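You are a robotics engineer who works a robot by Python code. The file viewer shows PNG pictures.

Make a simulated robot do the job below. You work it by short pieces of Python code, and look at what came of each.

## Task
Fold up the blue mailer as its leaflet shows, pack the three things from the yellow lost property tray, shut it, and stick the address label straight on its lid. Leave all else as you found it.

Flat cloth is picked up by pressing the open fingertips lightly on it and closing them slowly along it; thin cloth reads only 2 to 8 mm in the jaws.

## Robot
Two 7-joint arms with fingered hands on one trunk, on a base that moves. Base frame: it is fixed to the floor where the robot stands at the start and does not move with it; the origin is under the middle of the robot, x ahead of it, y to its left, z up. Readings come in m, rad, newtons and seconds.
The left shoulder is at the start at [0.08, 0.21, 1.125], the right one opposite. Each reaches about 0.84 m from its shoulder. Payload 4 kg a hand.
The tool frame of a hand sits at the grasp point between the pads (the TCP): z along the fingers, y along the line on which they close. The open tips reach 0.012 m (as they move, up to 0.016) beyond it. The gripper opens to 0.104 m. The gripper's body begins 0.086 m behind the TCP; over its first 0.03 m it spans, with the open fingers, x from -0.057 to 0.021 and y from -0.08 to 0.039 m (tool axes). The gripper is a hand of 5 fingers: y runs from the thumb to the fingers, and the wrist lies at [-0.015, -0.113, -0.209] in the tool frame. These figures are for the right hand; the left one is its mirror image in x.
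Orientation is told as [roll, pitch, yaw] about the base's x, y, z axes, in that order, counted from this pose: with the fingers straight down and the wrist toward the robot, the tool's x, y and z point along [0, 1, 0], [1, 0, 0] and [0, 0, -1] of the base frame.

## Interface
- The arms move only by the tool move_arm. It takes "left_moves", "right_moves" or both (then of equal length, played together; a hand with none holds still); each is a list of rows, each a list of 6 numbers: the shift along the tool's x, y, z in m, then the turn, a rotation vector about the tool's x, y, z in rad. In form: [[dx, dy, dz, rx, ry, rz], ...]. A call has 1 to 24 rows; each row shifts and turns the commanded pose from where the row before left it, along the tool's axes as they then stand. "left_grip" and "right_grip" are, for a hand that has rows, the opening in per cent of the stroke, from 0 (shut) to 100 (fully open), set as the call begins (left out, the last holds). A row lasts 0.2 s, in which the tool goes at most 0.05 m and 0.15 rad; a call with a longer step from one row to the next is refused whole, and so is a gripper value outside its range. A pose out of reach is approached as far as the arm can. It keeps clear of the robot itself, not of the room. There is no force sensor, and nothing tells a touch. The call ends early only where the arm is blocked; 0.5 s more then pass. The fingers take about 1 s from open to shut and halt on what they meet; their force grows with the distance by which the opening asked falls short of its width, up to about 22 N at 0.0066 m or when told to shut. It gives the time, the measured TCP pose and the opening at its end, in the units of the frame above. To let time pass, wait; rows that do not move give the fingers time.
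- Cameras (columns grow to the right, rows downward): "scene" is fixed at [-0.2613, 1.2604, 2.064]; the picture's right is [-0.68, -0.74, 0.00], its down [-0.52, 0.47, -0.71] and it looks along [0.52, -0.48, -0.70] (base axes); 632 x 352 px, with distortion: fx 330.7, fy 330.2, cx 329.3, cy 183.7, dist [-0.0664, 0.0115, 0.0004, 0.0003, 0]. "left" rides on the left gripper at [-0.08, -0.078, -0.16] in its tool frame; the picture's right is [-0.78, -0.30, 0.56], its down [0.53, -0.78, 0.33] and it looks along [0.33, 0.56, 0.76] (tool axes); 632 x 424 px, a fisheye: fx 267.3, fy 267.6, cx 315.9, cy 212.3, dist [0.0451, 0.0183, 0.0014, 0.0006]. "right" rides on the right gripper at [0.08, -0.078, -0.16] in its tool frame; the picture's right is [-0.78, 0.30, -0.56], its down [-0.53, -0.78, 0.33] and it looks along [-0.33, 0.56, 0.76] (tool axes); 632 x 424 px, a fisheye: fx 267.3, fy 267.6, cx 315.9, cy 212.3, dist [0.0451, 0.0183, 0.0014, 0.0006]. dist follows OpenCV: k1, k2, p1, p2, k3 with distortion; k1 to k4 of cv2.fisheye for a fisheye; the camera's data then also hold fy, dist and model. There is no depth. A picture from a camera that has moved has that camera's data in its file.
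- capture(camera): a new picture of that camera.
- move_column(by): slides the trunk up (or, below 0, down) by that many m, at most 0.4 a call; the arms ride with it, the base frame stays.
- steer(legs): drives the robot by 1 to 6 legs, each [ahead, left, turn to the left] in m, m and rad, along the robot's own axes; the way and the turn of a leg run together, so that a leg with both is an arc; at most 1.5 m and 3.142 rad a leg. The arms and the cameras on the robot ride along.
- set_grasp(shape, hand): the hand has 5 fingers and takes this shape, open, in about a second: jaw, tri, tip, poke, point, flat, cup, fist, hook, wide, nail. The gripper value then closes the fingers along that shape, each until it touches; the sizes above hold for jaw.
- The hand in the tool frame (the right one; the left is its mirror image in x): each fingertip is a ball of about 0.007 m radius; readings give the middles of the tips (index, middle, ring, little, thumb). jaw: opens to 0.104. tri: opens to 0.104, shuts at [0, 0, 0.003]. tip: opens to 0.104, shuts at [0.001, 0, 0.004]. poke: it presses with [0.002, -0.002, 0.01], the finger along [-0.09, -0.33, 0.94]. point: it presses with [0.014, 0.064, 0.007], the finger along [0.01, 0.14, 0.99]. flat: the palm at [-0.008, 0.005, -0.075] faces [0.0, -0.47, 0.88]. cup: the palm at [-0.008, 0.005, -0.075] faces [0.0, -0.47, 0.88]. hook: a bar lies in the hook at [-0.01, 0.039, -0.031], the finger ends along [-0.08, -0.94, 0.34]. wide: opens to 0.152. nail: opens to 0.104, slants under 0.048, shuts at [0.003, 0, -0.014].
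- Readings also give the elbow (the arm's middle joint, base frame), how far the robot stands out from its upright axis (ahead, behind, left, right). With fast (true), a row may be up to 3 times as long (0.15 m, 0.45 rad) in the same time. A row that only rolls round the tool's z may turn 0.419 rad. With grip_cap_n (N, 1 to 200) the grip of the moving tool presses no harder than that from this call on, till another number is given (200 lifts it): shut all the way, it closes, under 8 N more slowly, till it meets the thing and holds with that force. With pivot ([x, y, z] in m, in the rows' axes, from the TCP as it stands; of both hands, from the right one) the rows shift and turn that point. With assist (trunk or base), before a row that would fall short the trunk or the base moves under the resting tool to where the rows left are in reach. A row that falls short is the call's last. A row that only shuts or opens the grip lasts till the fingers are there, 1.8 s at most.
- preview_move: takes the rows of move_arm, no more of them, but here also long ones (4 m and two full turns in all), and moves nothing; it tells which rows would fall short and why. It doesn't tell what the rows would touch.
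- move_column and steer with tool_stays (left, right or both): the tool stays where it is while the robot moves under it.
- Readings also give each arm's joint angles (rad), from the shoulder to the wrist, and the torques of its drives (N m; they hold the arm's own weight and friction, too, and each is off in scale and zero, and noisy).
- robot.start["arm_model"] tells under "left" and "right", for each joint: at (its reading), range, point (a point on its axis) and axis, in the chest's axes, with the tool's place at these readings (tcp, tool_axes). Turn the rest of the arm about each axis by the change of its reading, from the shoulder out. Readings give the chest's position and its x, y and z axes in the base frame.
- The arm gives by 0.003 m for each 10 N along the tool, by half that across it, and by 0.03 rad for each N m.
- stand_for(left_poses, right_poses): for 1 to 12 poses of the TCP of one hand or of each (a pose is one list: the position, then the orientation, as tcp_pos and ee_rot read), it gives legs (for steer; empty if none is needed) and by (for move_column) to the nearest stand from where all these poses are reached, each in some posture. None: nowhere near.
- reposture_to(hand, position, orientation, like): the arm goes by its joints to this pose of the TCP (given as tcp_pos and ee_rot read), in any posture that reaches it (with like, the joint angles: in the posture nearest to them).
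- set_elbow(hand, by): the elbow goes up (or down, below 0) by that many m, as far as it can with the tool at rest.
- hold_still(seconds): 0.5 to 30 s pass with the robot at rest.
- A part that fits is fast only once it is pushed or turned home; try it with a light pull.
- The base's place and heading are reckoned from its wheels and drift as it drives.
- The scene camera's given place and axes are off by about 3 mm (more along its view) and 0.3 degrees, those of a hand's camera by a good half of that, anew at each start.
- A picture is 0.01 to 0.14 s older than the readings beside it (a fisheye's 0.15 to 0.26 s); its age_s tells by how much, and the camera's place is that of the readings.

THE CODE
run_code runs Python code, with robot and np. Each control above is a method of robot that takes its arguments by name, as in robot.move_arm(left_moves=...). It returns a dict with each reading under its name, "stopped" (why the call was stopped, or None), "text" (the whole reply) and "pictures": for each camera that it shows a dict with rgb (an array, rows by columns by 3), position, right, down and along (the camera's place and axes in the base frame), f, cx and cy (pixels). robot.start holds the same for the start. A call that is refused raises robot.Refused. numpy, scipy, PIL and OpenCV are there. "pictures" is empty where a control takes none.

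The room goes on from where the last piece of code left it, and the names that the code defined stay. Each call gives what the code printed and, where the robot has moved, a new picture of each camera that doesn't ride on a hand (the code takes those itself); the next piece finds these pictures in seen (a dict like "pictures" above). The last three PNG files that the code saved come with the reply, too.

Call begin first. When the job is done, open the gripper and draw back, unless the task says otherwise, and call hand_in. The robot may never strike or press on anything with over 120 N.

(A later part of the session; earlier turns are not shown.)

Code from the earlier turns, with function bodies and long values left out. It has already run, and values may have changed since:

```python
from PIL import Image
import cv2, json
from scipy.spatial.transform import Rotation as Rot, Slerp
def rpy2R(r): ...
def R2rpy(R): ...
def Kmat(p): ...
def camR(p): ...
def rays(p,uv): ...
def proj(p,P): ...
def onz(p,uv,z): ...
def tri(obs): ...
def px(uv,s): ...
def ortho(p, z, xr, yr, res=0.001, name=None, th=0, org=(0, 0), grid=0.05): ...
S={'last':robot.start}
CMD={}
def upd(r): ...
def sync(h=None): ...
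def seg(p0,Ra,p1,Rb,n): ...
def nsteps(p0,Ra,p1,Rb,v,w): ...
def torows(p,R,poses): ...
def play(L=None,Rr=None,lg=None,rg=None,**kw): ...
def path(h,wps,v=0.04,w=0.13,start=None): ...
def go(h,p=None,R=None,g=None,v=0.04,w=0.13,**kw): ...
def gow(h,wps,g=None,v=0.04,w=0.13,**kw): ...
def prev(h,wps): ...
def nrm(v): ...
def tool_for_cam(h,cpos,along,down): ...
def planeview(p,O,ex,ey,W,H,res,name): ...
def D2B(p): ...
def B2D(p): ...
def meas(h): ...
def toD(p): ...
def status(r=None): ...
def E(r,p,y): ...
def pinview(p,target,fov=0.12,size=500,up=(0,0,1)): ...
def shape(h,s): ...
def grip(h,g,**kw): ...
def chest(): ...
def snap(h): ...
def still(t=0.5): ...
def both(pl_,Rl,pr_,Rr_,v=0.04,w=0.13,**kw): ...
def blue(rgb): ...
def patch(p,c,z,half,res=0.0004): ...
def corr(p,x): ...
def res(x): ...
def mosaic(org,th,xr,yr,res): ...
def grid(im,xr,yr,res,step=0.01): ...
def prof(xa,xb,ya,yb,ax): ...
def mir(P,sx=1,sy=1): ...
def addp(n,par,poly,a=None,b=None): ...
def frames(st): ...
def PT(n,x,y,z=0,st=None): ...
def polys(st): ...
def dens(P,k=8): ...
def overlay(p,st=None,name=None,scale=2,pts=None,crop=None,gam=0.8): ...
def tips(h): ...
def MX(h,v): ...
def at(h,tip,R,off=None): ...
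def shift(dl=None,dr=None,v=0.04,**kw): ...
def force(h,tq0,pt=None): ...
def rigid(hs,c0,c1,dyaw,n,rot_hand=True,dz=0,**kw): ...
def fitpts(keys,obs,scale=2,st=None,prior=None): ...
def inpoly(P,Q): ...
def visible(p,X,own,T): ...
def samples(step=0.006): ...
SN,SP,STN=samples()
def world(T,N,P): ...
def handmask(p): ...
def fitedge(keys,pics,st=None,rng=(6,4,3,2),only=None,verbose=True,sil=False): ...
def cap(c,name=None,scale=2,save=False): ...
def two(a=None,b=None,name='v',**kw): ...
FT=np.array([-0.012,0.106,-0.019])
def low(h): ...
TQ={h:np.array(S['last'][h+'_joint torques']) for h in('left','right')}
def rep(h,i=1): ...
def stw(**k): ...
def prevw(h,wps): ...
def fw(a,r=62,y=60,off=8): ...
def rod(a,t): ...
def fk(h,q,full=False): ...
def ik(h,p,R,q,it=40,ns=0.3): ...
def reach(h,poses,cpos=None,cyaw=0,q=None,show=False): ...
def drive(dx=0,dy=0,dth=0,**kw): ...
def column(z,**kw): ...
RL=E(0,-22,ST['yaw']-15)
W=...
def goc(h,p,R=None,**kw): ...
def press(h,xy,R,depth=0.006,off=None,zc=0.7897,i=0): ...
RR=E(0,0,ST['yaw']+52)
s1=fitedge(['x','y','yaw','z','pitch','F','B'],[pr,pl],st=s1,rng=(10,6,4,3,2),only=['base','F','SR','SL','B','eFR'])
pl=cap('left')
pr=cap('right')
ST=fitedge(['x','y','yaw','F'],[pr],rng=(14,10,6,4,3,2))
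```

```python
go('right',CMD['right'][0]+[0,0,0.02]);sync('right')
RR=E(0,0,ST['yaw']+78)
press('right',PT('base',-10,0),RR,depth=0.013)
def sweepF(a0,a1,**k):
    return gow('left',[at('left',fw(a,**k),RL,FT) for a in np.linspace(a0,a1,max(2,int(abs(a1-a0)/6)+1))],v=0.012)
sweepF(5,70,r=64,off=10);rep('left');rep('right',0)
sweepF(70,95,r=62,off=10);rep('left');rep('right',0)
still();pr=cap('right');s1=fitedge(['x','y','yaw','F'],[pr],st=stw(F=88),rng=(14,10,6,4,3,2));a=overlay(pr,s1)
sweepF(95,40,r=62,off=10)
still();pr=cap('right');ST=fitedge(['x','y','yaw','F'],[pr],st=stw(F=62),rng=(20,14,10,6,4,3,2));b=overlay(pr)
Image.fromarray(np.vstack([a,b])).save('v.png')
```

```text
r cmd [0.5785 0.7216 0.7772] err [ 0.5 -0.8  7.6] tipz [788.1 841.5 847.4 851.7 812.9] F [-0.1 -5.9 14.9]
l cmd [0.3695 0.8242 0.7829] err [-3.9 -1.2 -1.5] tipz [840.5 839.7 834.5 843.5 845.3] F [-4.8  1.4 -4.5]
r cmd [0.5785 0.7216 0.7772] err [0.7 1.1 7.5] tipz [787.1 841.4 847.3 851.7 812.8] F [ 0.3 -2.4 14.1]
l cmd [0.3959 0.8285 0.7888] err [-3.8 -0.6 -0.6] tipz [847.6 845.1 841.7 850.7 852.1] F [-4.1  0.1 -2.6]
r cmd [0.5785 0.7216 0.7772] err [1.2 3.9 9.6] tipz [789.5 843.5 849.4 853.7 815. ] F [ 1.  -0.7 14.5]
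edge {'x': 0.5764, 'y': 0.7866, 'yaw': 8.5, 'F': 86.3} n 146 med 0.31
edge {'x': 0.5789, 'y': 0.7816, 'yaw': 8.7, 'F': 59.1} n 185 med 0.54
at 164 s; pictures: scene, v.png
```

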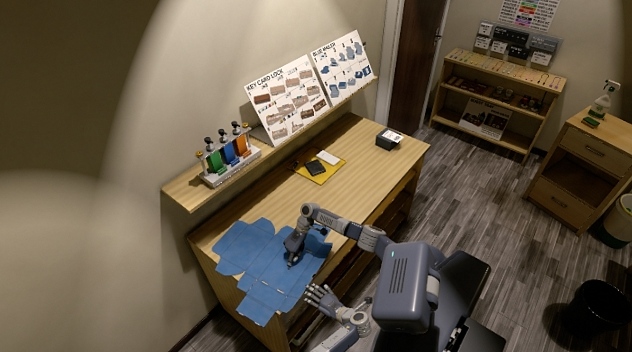

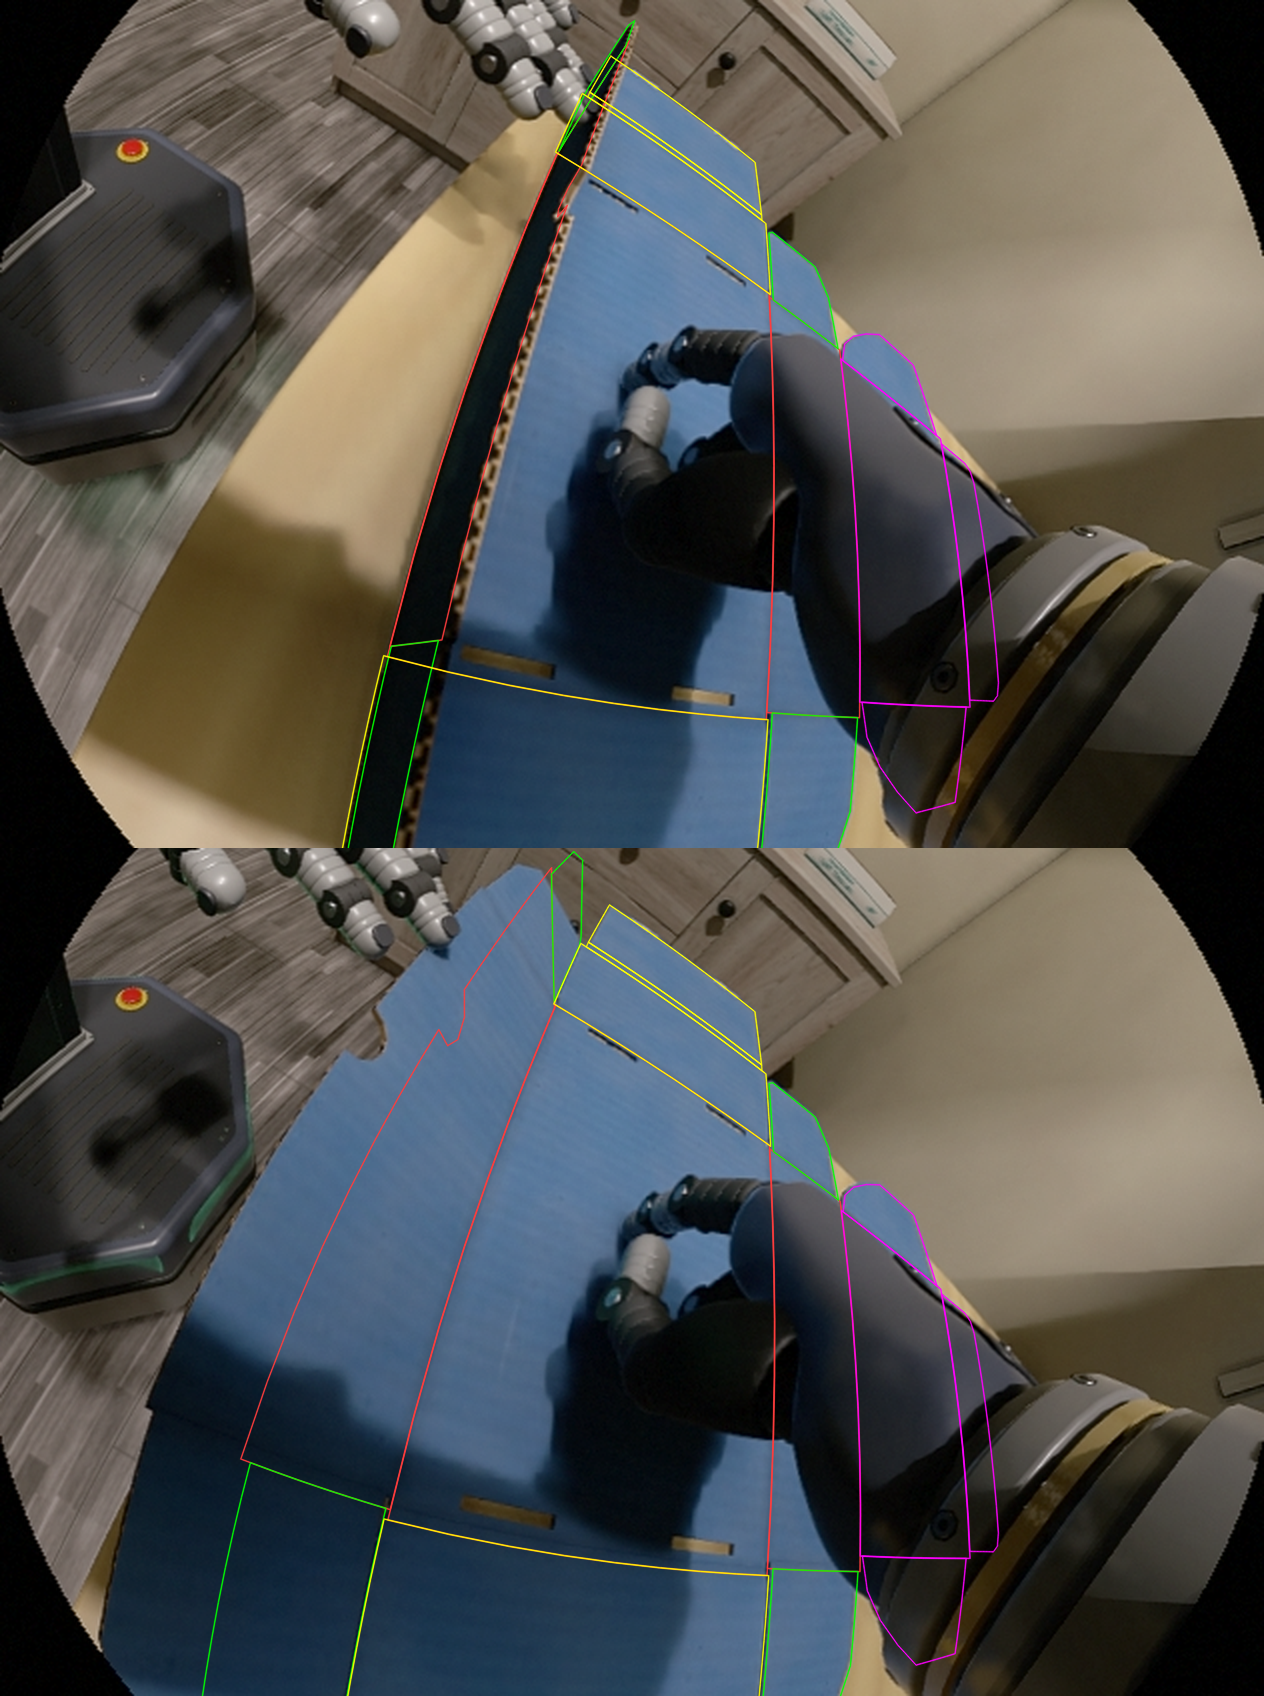

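```python
sweepF(40,15,r=66,off=10)
still();pr=cap('right');ST=fitedge(['x','y','yaw','F'],[pr],st=stw(F=41,x=0.5764,y=0.7866),rng=(10,6,4,3,2));b=overlay(pr,name='r')
still(10);pr=cap('right');ST=fitedge(['x','y','yaw','F'],[pr],rng=(6,4,3,2))
```

```text
edge {'x': 0.5785, 'y': 0.7888, 'yaw': 8.4, 'F': 31.6} n 211 med 0.41
edge {'x': 0.5794, 'y': 0.7892, 'yaw': 8.3, 'F': 25.0} n 206 med 0.36
at 176 s; pictures: scene, r.png
```

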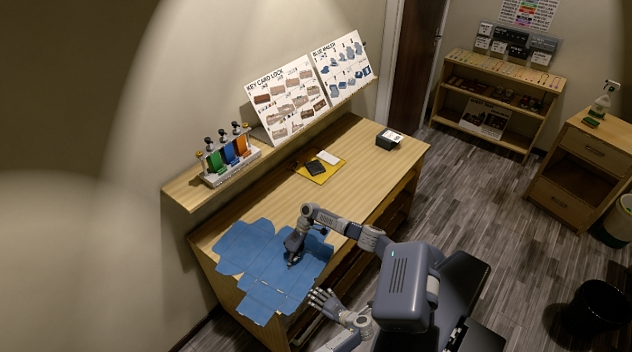

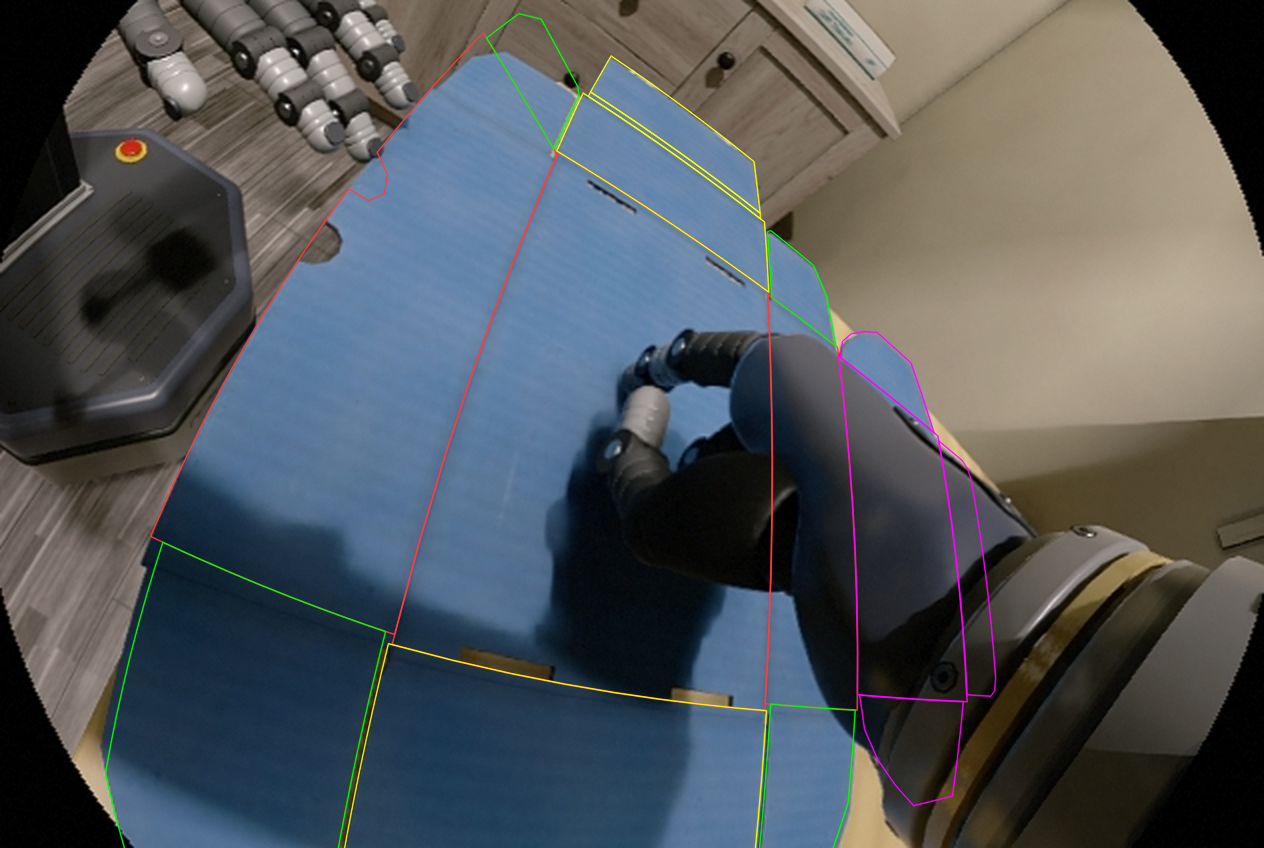

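```python
ST=fitpts(['x','y','yaw','F'],[(pr,'F',(-149.4,10),(326,222)),(pr,'F',(-149.4,-10),(301,262)),(pr,'F',(-149.4,-117),(141,565)),(pr,'base',(-40,-113.6),(506,662)),(pr,'base',(40,-113.6),(702,697)),(pr,'base',(-40,113.6),(611,196)),(pr,'base',(40,113.6),(725,270))])
ST=fitedge(['x','y','yaw','F'],[pr],rng=(4,3,2));overlay(pr,name='r');print(tips('left'))
```

```text
fit {'x': 0.5795, 'y': 0.7856, 'yaw': 8.6, 'F': -0.3} res [-1.4  0.5 -1.8 -0.6  0.1 -1.7  1.9  0.8  0.3 -0.5  0.6  0.7 -0.2  0.7]
edge {'x': 0.5805, 'y': 0.7854, 'yaw': 8.6, 'F': 11.0} n 224 med 0.49
[[0.4074 0.7948 0.7938]
 [0.4219 0.8174 0.7926]
 [0.415  0.8391 0.7931]
 [0.3905 0.8644 0.7969]
 [0.3593 0.7722 0.7976]]
at 176 s; pictures: r.png
```

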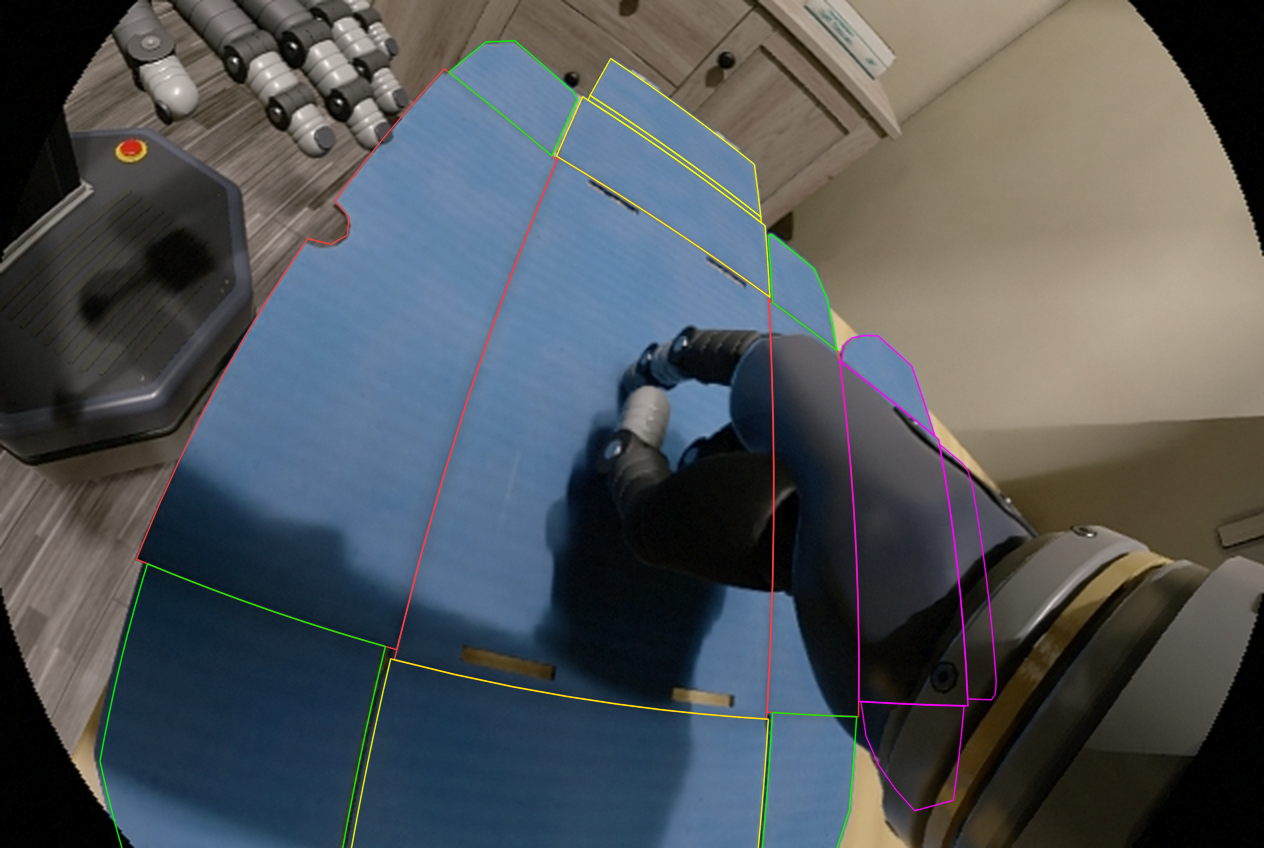

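```python
go('left',CMD['left'][0]+[-0.03,0,0],v=0.01);still()
pr=cap('right');pl=cap('left');ST=fitedge(['x','y','yaw','F'],[pr],rng=(8,4,3,2));two()
```

```text
edge {'x': 0.5788, 'y': 0.79, 'yaw': 8.4, 'F': 10.6} n 239 med 0.34
at 177 s; pictures: scene, v.png
```

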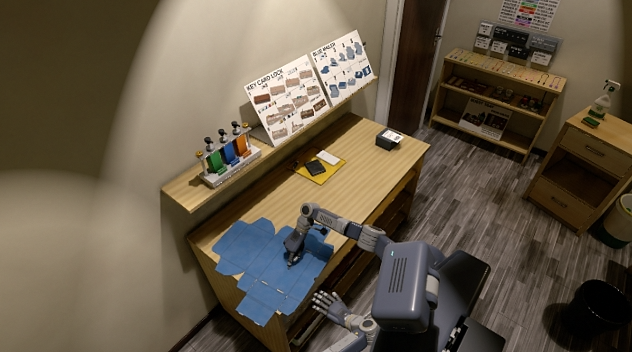

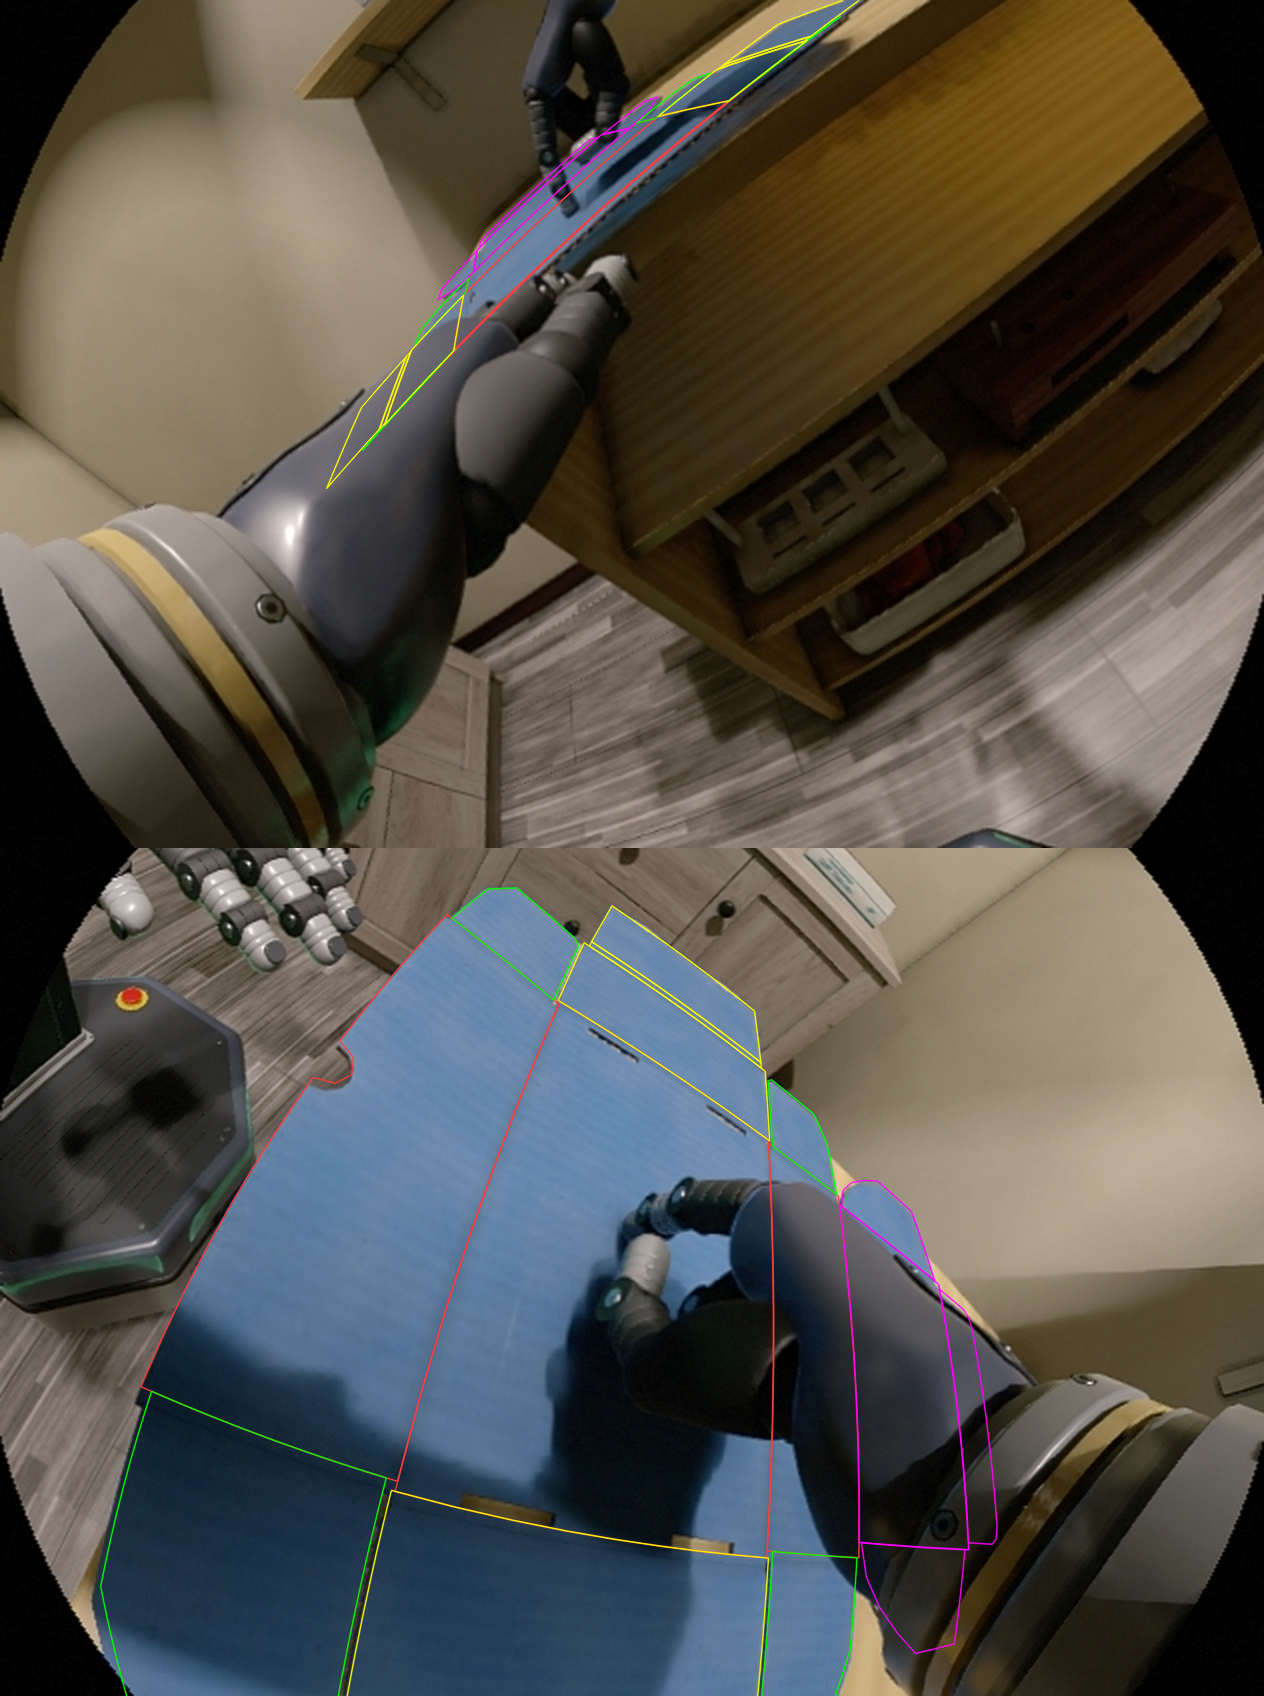

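```python
ST.update(x=0.5795,y=0.786,yaw=8.5)
def zoom(p,X,half=0.05,size=400,gam=0.6,txt=None):
    t=(255*(pinview(p,X,half,size)/255.)**gam).astype(np.uint8)
    if txt: cv2.putText(t,txt,(5,20),0,0.6,(255,255,0),2)
    return t
def tile(T,n=4,name='v'):
    T=list(T)+[np.zeros_like(T[0])]*(-len(T)%n)
    Image.fromarray(np.vstack([np.hstack(T[i:i+n]) for i in range(0,len(T),n)])).save(name+'.png')
def inpanel(n,X,st=None):
    R,t=frames(st or ST)[n];return (np.array(X)-t)@R*1000
go('left',CMD['left'][0]+[0,0,-0.02]);sync('left')
goc('left',*at('left',fw(0,r=56,off=12),RL,FT));print(inpanel('base',tips('left')[1]))
T=[]
def look(txt):
    global pr
    still();pr=cap('right');X=tips('left')[1];T.append(zoom(pr,X,txt=txt));b=inpanel('base',X);print(txt,np.round(b,1),'r %.1f a %.1f'%(np.hypot(b[0]+76.4,b[2]),np.degrees(np.arctan2(b[2],-76.4-b[0]))),np.round(force('left',TQ['left'],X),1))
TQ['left']=np.array(S['last']['left_joint torques'])
sweepF(0,45,r=56,off=10);look('45')
sweepF(45,75,r=56,off=10);look('75')
sweepF(75,100,r=56,off=10);look('100')
for i in range(5):
    go('left',CMD['left'][0]+[-0.008,0,0],v=0.008);look('back%d'%i)
tile(T);overlay(pr,stw(F=70),name='r');
```

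```text
[-132.9954   57.7641  -12.4748]
45 [-123.9   55.9   27.6] r 55.0 a 30.2 [-2.2  0.3 -2.5]
75 [-100.5   55.8   54.2] r 59.3 a 66.1 [-4.   0.2 -2.9]
100 [-78.5  56.9  58.5] r 58.5 a 88.0 [-5.1  0.5 -0.8]
back0 [-84.2  57.   60.6] r 61.1 a 82.6 [-3.4 -0.   0.4]
back1 [-91.3  58.2  59.2] r 61.0 a 75.8 [-3.1  0.6  1.1]
back2 [-101.3   62.1   54.3] r 59.8 a 65.3 [-2.8  1.1 -0.3]
back3 [-107.    62.6   54. ] r 62.1 a 60.5 [-1.4  0.5  0.1]
back4 [-117.    63.3   54.8] r 68.2 a 53.5 [-1.1  0.8  0.5]
at 192 s; pictures: scene, v.png, r.png
```

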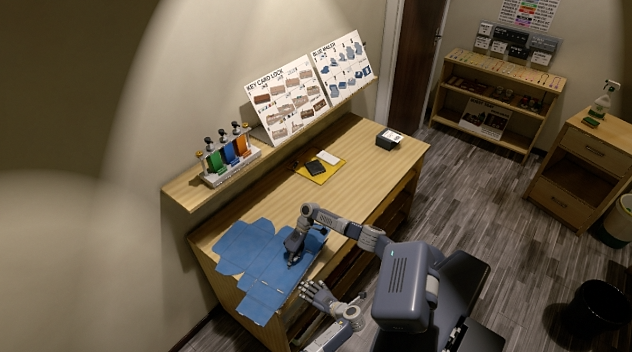

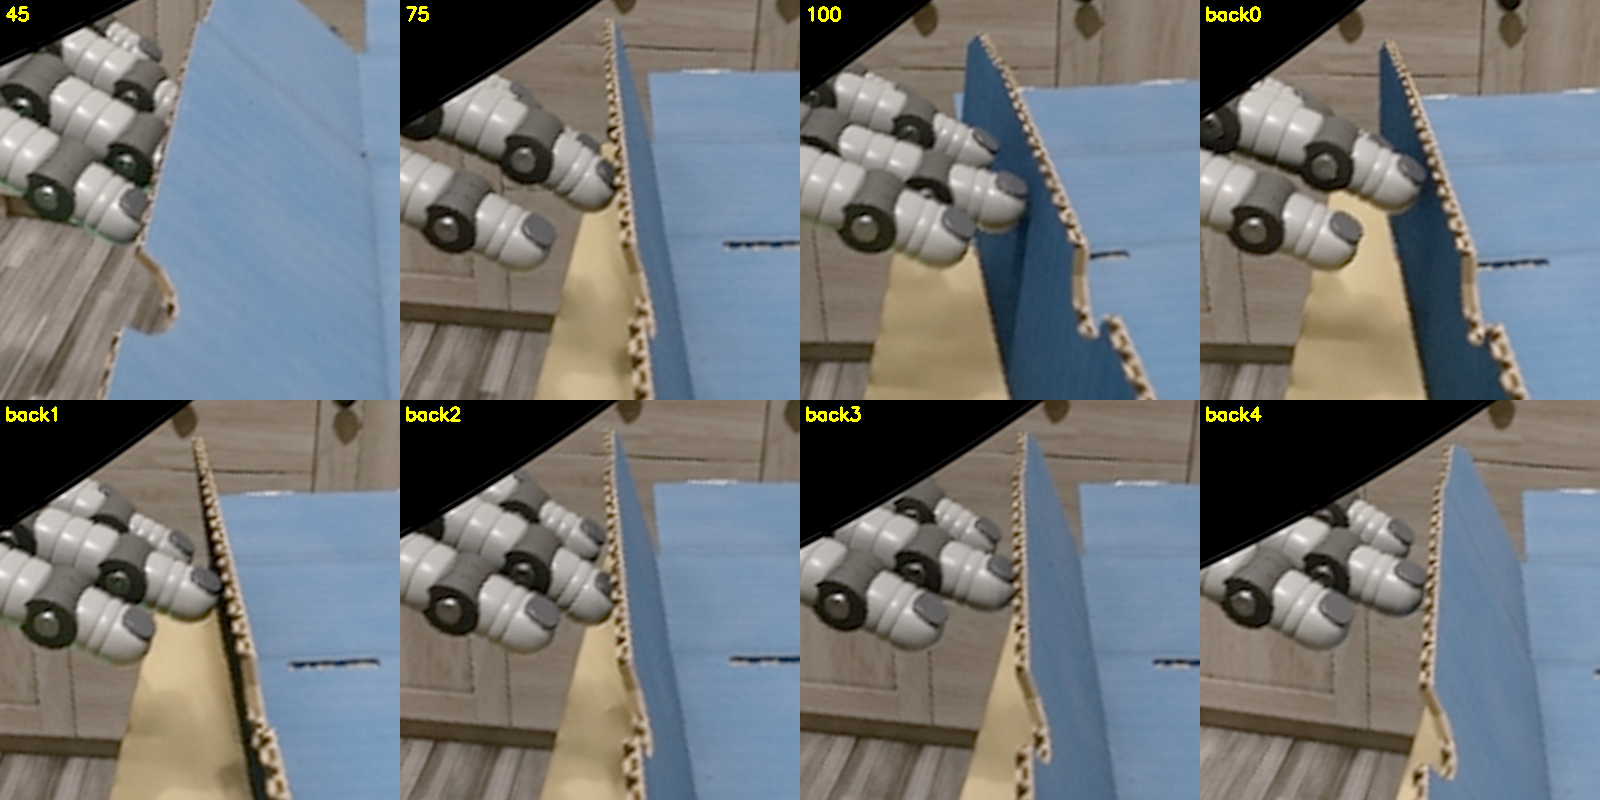

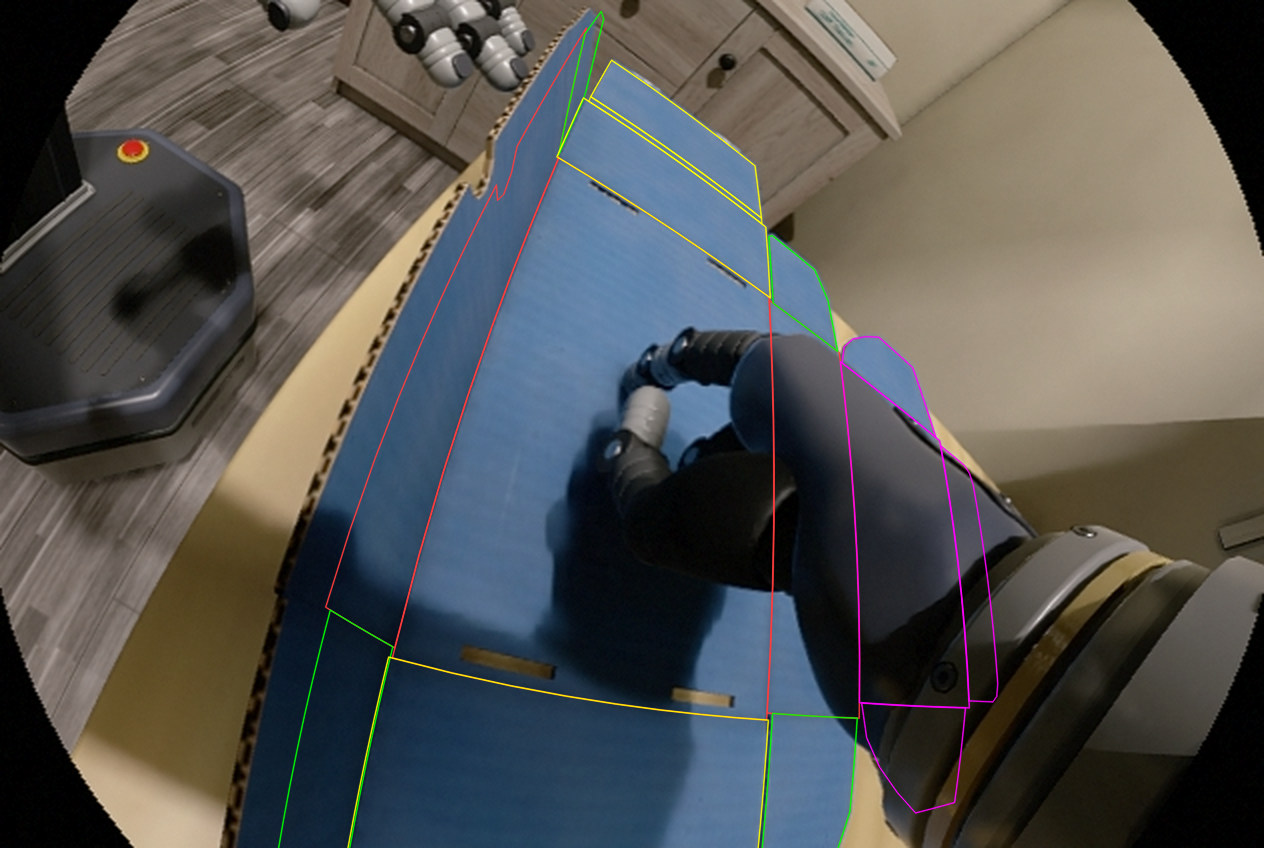

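```python
go('left',CMD['left'][0]+[-0.02,0,0],v=0.01)
def scan(key,pics,vals,st=None,only=None,sil=False):
    st=dict(st or ST);sc=[]
    pre=[]
    for p in pics:
        f=p['rgb'].astype(np.float32);ch=np.dstack([blue(p['rgb']),(0 if sil else 0.8)*np.log(f.mean(-1)+10)]).astype(np.float32)
        pre.append((cv2.GaussianBlur(ch,(0,0),1.0),handmask(p)))
    m=np.isin(SN,only or [key]);N=SN[m]
    for v in vals:
        st[key]=v;T=frames(st);X=world(T,N,SP[m]);X2=world(T,N,SP[m]+STN[m]*0.001);tot=0;cnt=0
        for p,(ch,hm) in zip(pics,pre):
            uv=proj(p,X);t=proj(p,X2)-uv;t/=np.linalg.norm(t,axis=1)[:,None]+1e-9;nv=t[:,::-1]*[1,-1];H,W=hm.shape
            ok=(uv[:,0]>3)&(uv[:,0]<W-4)&(uv[:,1]>3)&(uv[:,1]<H-4)&visible(p,X,N,T)
            ii=np.where(ok)[0];ii=ii[~hm[uv[ii,1].astype(int),uv[ii,0].astype(int)]]
            if not len(ii): continue
            G=(uv[ii,None]+np.array([-2,2])[None,:,None]*nv[ii,None]).astype(np.float32);vv=cv2.remap(ch,G[...,0],G[...,1],cv2.INTER_LINEAR)
            tot+=np.minimum(np.linalg.norm(vv[:,0]-vv[:,1],axis=1),0.4).sum();cnt+=len(ii)
        sc.append(tot/(cnt+10))
    return float(vals[int(np.argmax(sc))])
def angF():
    global pr,pl
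    pr=cap('right');pl=cap('left');a=scan('F',[pr,pl],np.arange(20,160,1.),only=['F','eFL','eFR']);print('t',S['last']['t'],'F',a);return a
still();angF();still(10);angF()
T=[]
sweepF(50,100,r=57,off=10);look('100');angF()
sweepF(100,120,r=57,off=10);look('120');angF()
sweepF(120,133,r=57,off=10);look('133');ST['F']=angF();overlay(pr,name='r');rep('right',0)
go('left',CMD['left'][0]+[-0.04,0,0.012],v=0.01);go('left',CMD['left'][0]+[-0.04,0,0.0],v=0.01);look('free');ST['F']=angF()
tile(T);two(name='w')
```

```text
t 194.0 F 65.0
t 204.0 F 64.0
100 [-78.1  56.8  56.8] r 56.8 a 88.3 [-4.2  0.5  0.1]
t 207.2 F 94.0
120 [-55.8  54.7  60.7] r 64.1 a 108.7 [-4.   0.5  1.6]
t 209.0 F 112.0
133 [-46.3  55.3  58.3] r 65.6 a 117.3 [-8.4  1.1  1.9]
t 210.6 F 123.0
r cmd [0.5785 0.7216 0.7772] err [1.1 1.4 7.4] tipz [786.3 841.3 847.2 851.5 811.3] F [ 2.   0.8 13. ]
free [-123.8   69.9   58.7] r 75.4 a 51.1 [-0.9  0.9  0.6]
t 213.9 F 86.0
at 214 s; pictures: scene, r.png, v.png, w.png
```

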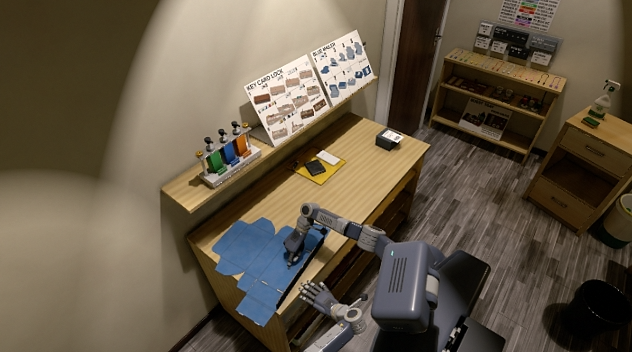

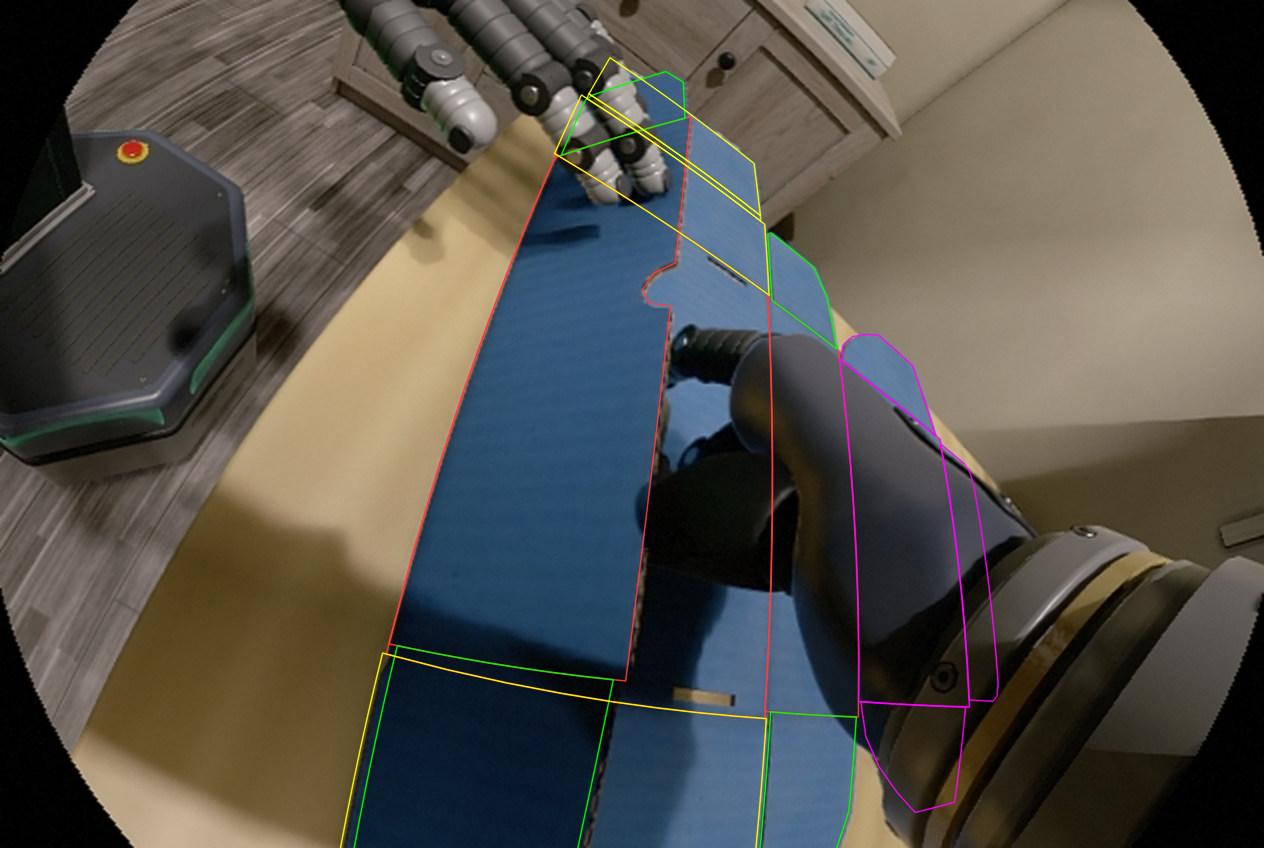

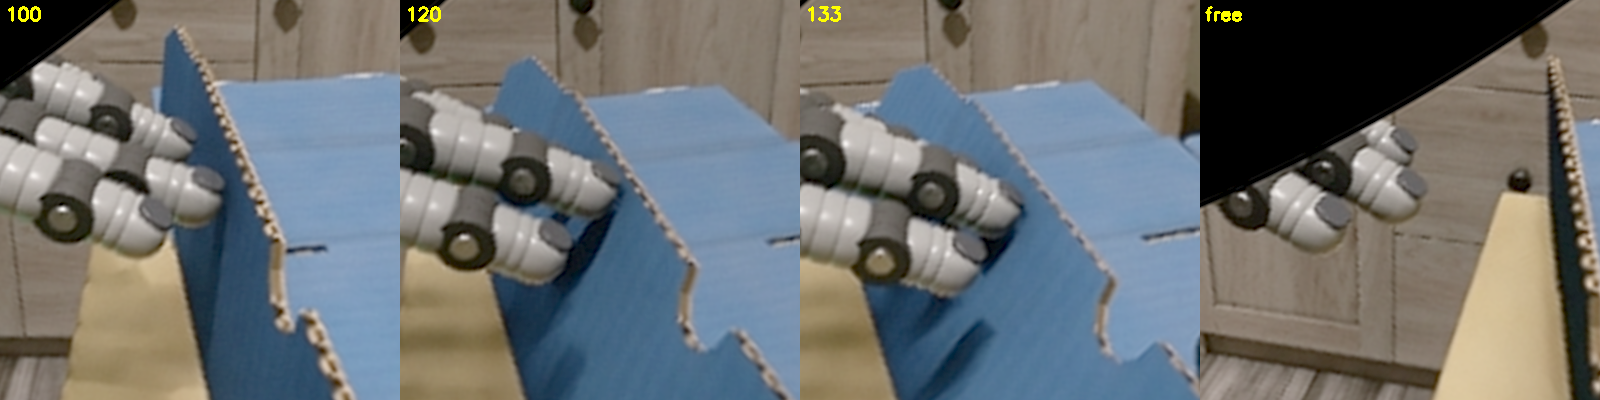

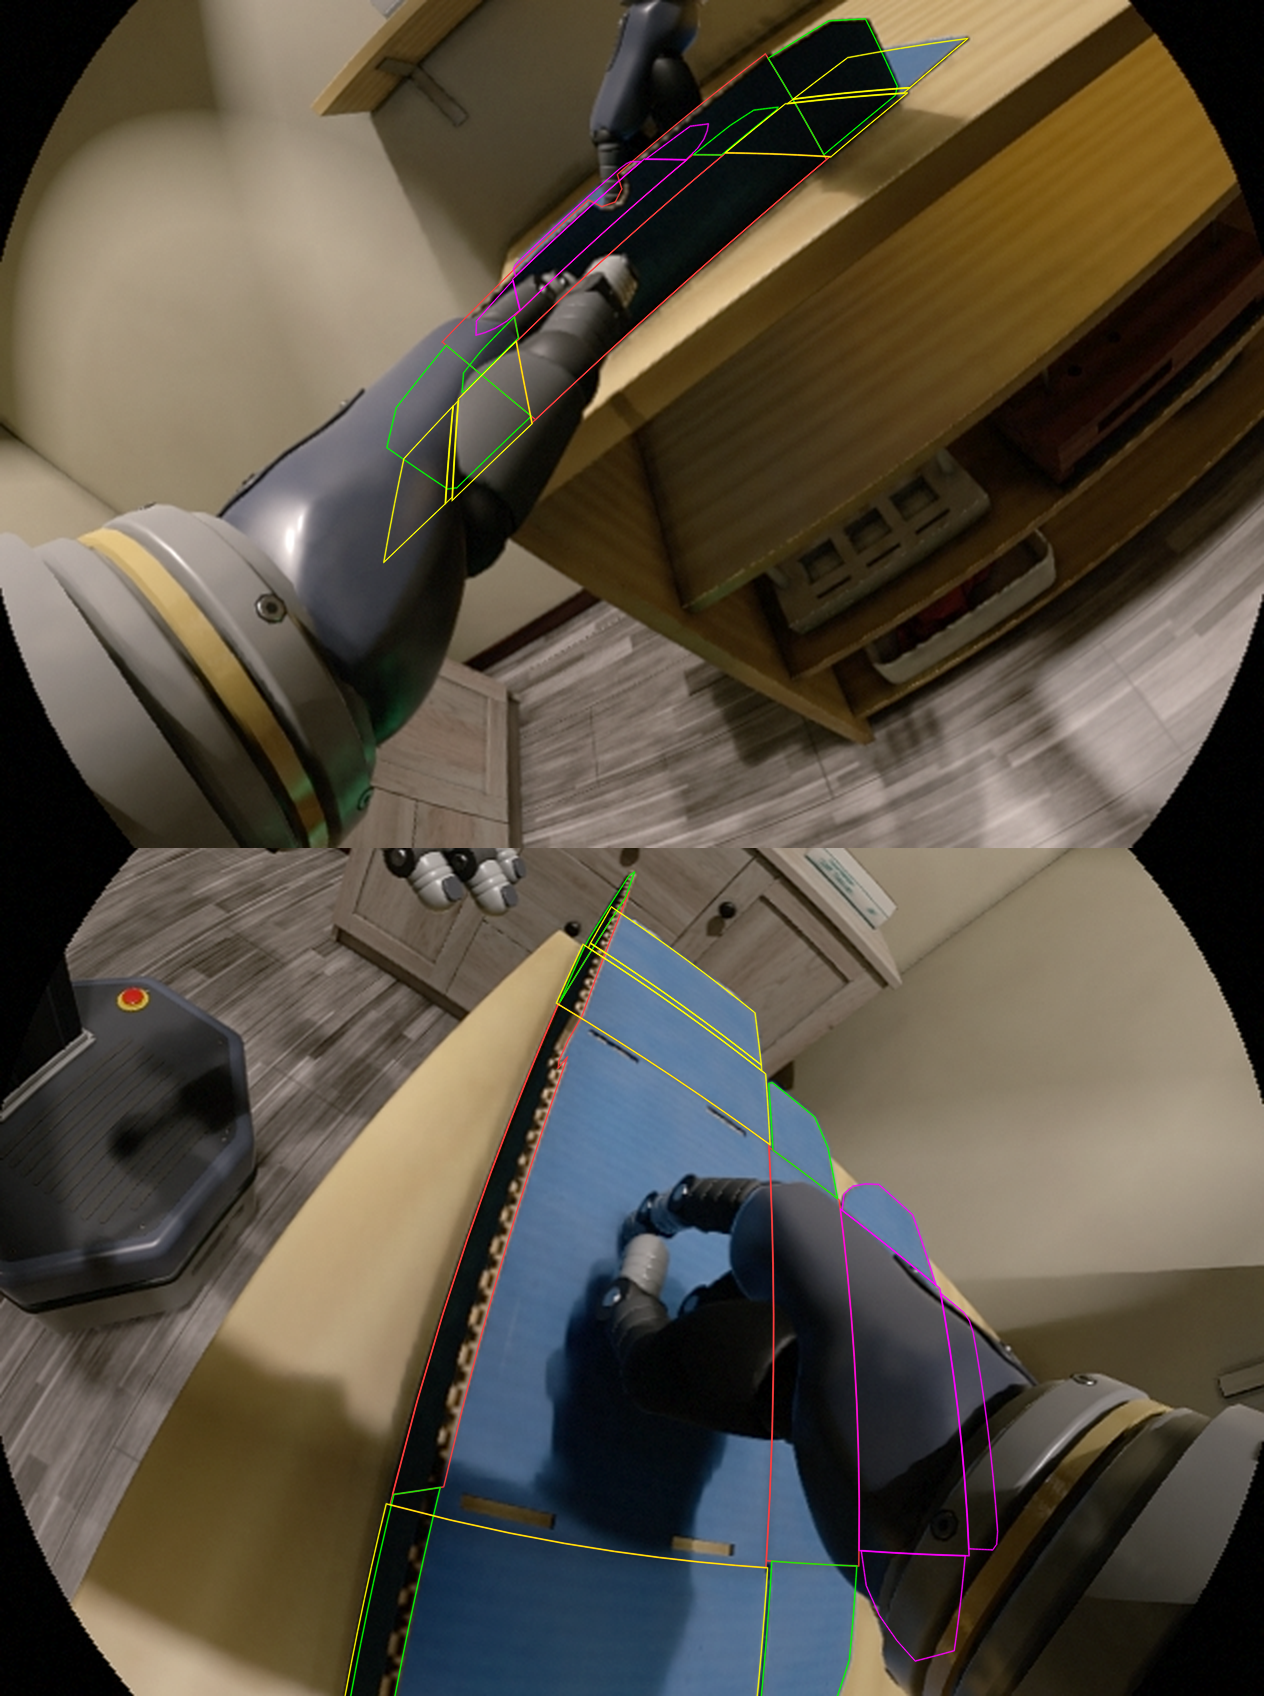

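```python
go('right',CMD['right'][0]+[0,0,0.02],v=0.01);sync()
both([0.38,1.05,0.93],E(0,-10,-15),CMD['right'][0]+[0,-0.02,0.11],E(0,0,40))
shape('right','jaw');still();sync()
pl=cap('left');pr=cap('right');ST=fitedge(['x','y','yaw','F'],[pl,pr]);
def dragposes(h,P0,R0_,c0,y0,c1,y1,n):
    out=[]
    for k in range(n+1):
        f=k/n;Q=Rot.from_euler('z',(y1-y0)*f,degrees=True).as_matrix()
        out.append((np.r_[np.array(c0)+(np.array(c1)-c0)*f,0]+Q@(P0-np.r_[c0,0]),Q@R0_))
    return out
G=PT('F',-76.4-42,-25);RG=E(0,0,ST['yaw'])
D=dragposes('right',G,RG,[ST['x'],ST['y']],ST['yaw'],[0.60,0.82],90,8)
prevw('right',[(G+[0,0,0.07],RG)]+D);print(reach('right',D,show=True))
```

```text
edge {'x': 0.58, 'y': 0.7868, 'yaw': 8.3, 'F': 83.2} n 506 med 0.49
right right hand would fall short: row 10 (row 10: joint 4 at its end (1 is at the shoulder); short by 0.006 m and 0.052 rad; the last pose is in reach with the trunk moved by -0.05 m; with assist the robot looks for a place from which the rows are in reach)
[ 0.88  0.77 -1.33  1.7   0.49 -1.26  0.48] e 0.000 elbow [0.17 0.54 0.94]
[ 0.9   0.81 -1.3   1.63  0.67 -1.18  0.22] e 0.000 elbow [0.17 0.53 0.95]
[ 0.89  0.86 -1.26  1.53  0.87 -1.13 -0.06] e 0.000 elbow [0.18 0.53 0.96]
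[ 0.84  0.92 -1.22  1.39  1.06 -1.12 -0.34] e 0.000 elbow [0.19 0.53 0.97]
[ 0.77  0.98 -1.17  1.23  1.24 -1.15 -0.62] e 0.000 elbow [0.21 0.53 0.99]
[ 0.67  1.04 -1.12  1.03  1.38 -1.21 -0.9 ] e 0.000 elbow [0.24 0.54 1.  ]
[ 0.54  1.11 -1.04  0.79  1.47 -1.3  -1.17] e 0.000 elbow [0.27 0.56 1.02]
[ 0.37  1.2  -0.94  0.47  1.5  -1.4  -1.46] e 0.000 elbow [0.3  0.6  1.04]
[ 0.09  1.42 -0.73  0.03  1.39 -1.48 -1.89] e 0.099 elbow [0.34 0.68 1.1 ]
-0.099
at 219 s; pictures: scene
```

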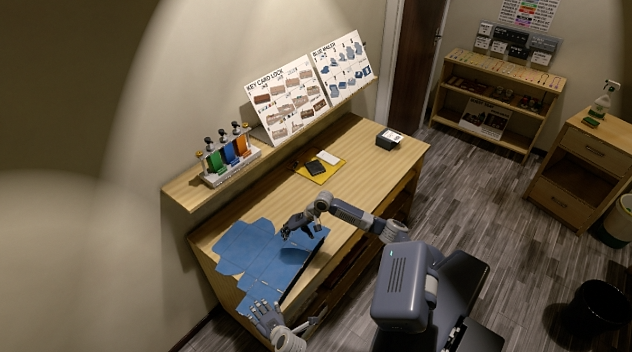

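```python
drive(0.07,0)
go('left',[0.45,1.15,0.97],E(0,-10,-15));still();sync()
pl=cap('left');pr=cap('right');ST=fitedge(['x','y','yaw','F'],[pl,pr])
G=PT('F',-76.4-45,-25);RG=E(0,0,ST['yaw'])
goc('right',G+[0,0,0.06],RG,g=45);go('right',G,RG,v=0.02);grip('right',0);status();print(S['last']['right_fingertips'])
c0=np.array([ST['x'],ST['y']]);D=dragposes('right',G,RG,c0,ST['yaw'],[0.59,0.815],90,27);Y0=ST['yaw']
play(Rr=D[1:11]);status()
ST.update(x=c0[0]+(0.59-c0[0])*10/27,y=c0[1]+(0.815-c0[1])*10/27,yaw=Y0+(90-Y0)*10/27)
still();pl=cap('left');pr=cap('right');two()
```

```text
edge {'x': 0.5828, 'y': 0.7875, 'yaw': 8.3, 'F': 85.8} n 657 med 0.5
  L [0.4477 1.1498 0.9692] rpy [ -0.1  -9.9 -15. ] err [ 0.6  0.3 -0.3] 0.0 flat 0.0 q [ 1.53  1.41 -1.52  2.33  1.04 -1.02  0.63]
  R [0.5081 0.751  0.826 ] rpy [0.  0.2 8.5] err [ 0.6 -0.2 -2.4] 0.3 jaw 0.0 q [ 1.09  0.66 -1.48  1.95  0.4  -1.35  0.48]
[[0.0072, 0.0018, 0.0039], [-0.0101, 0.0028, 0.0031], [-0.027, 0.0026, 0.0008], [-0.0431, 0.0023, -0.0125], [0.0016, -0.0099, 0.003]]
  L [0.4477 1.1495 0.9692] rpy [ -0.1  -9.9 -15. ] err [ 0.6 -0.  -0.3] 0.1 flat 0.0 q [ 1.53  1.4  -1.52  2.33  1.03 -1.02  0.63]
  R [0.5406 0.7255 0.8292] rpy [ 0.2  0.1 38.5] err [ 1.9 -2.9  0.8] 0.2 jaw 0.0 q [ 1.1   0.88 -1.42  1.69  1.03 -1.13 -0.22]
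at 232 s; pictures: scene, v.png
```

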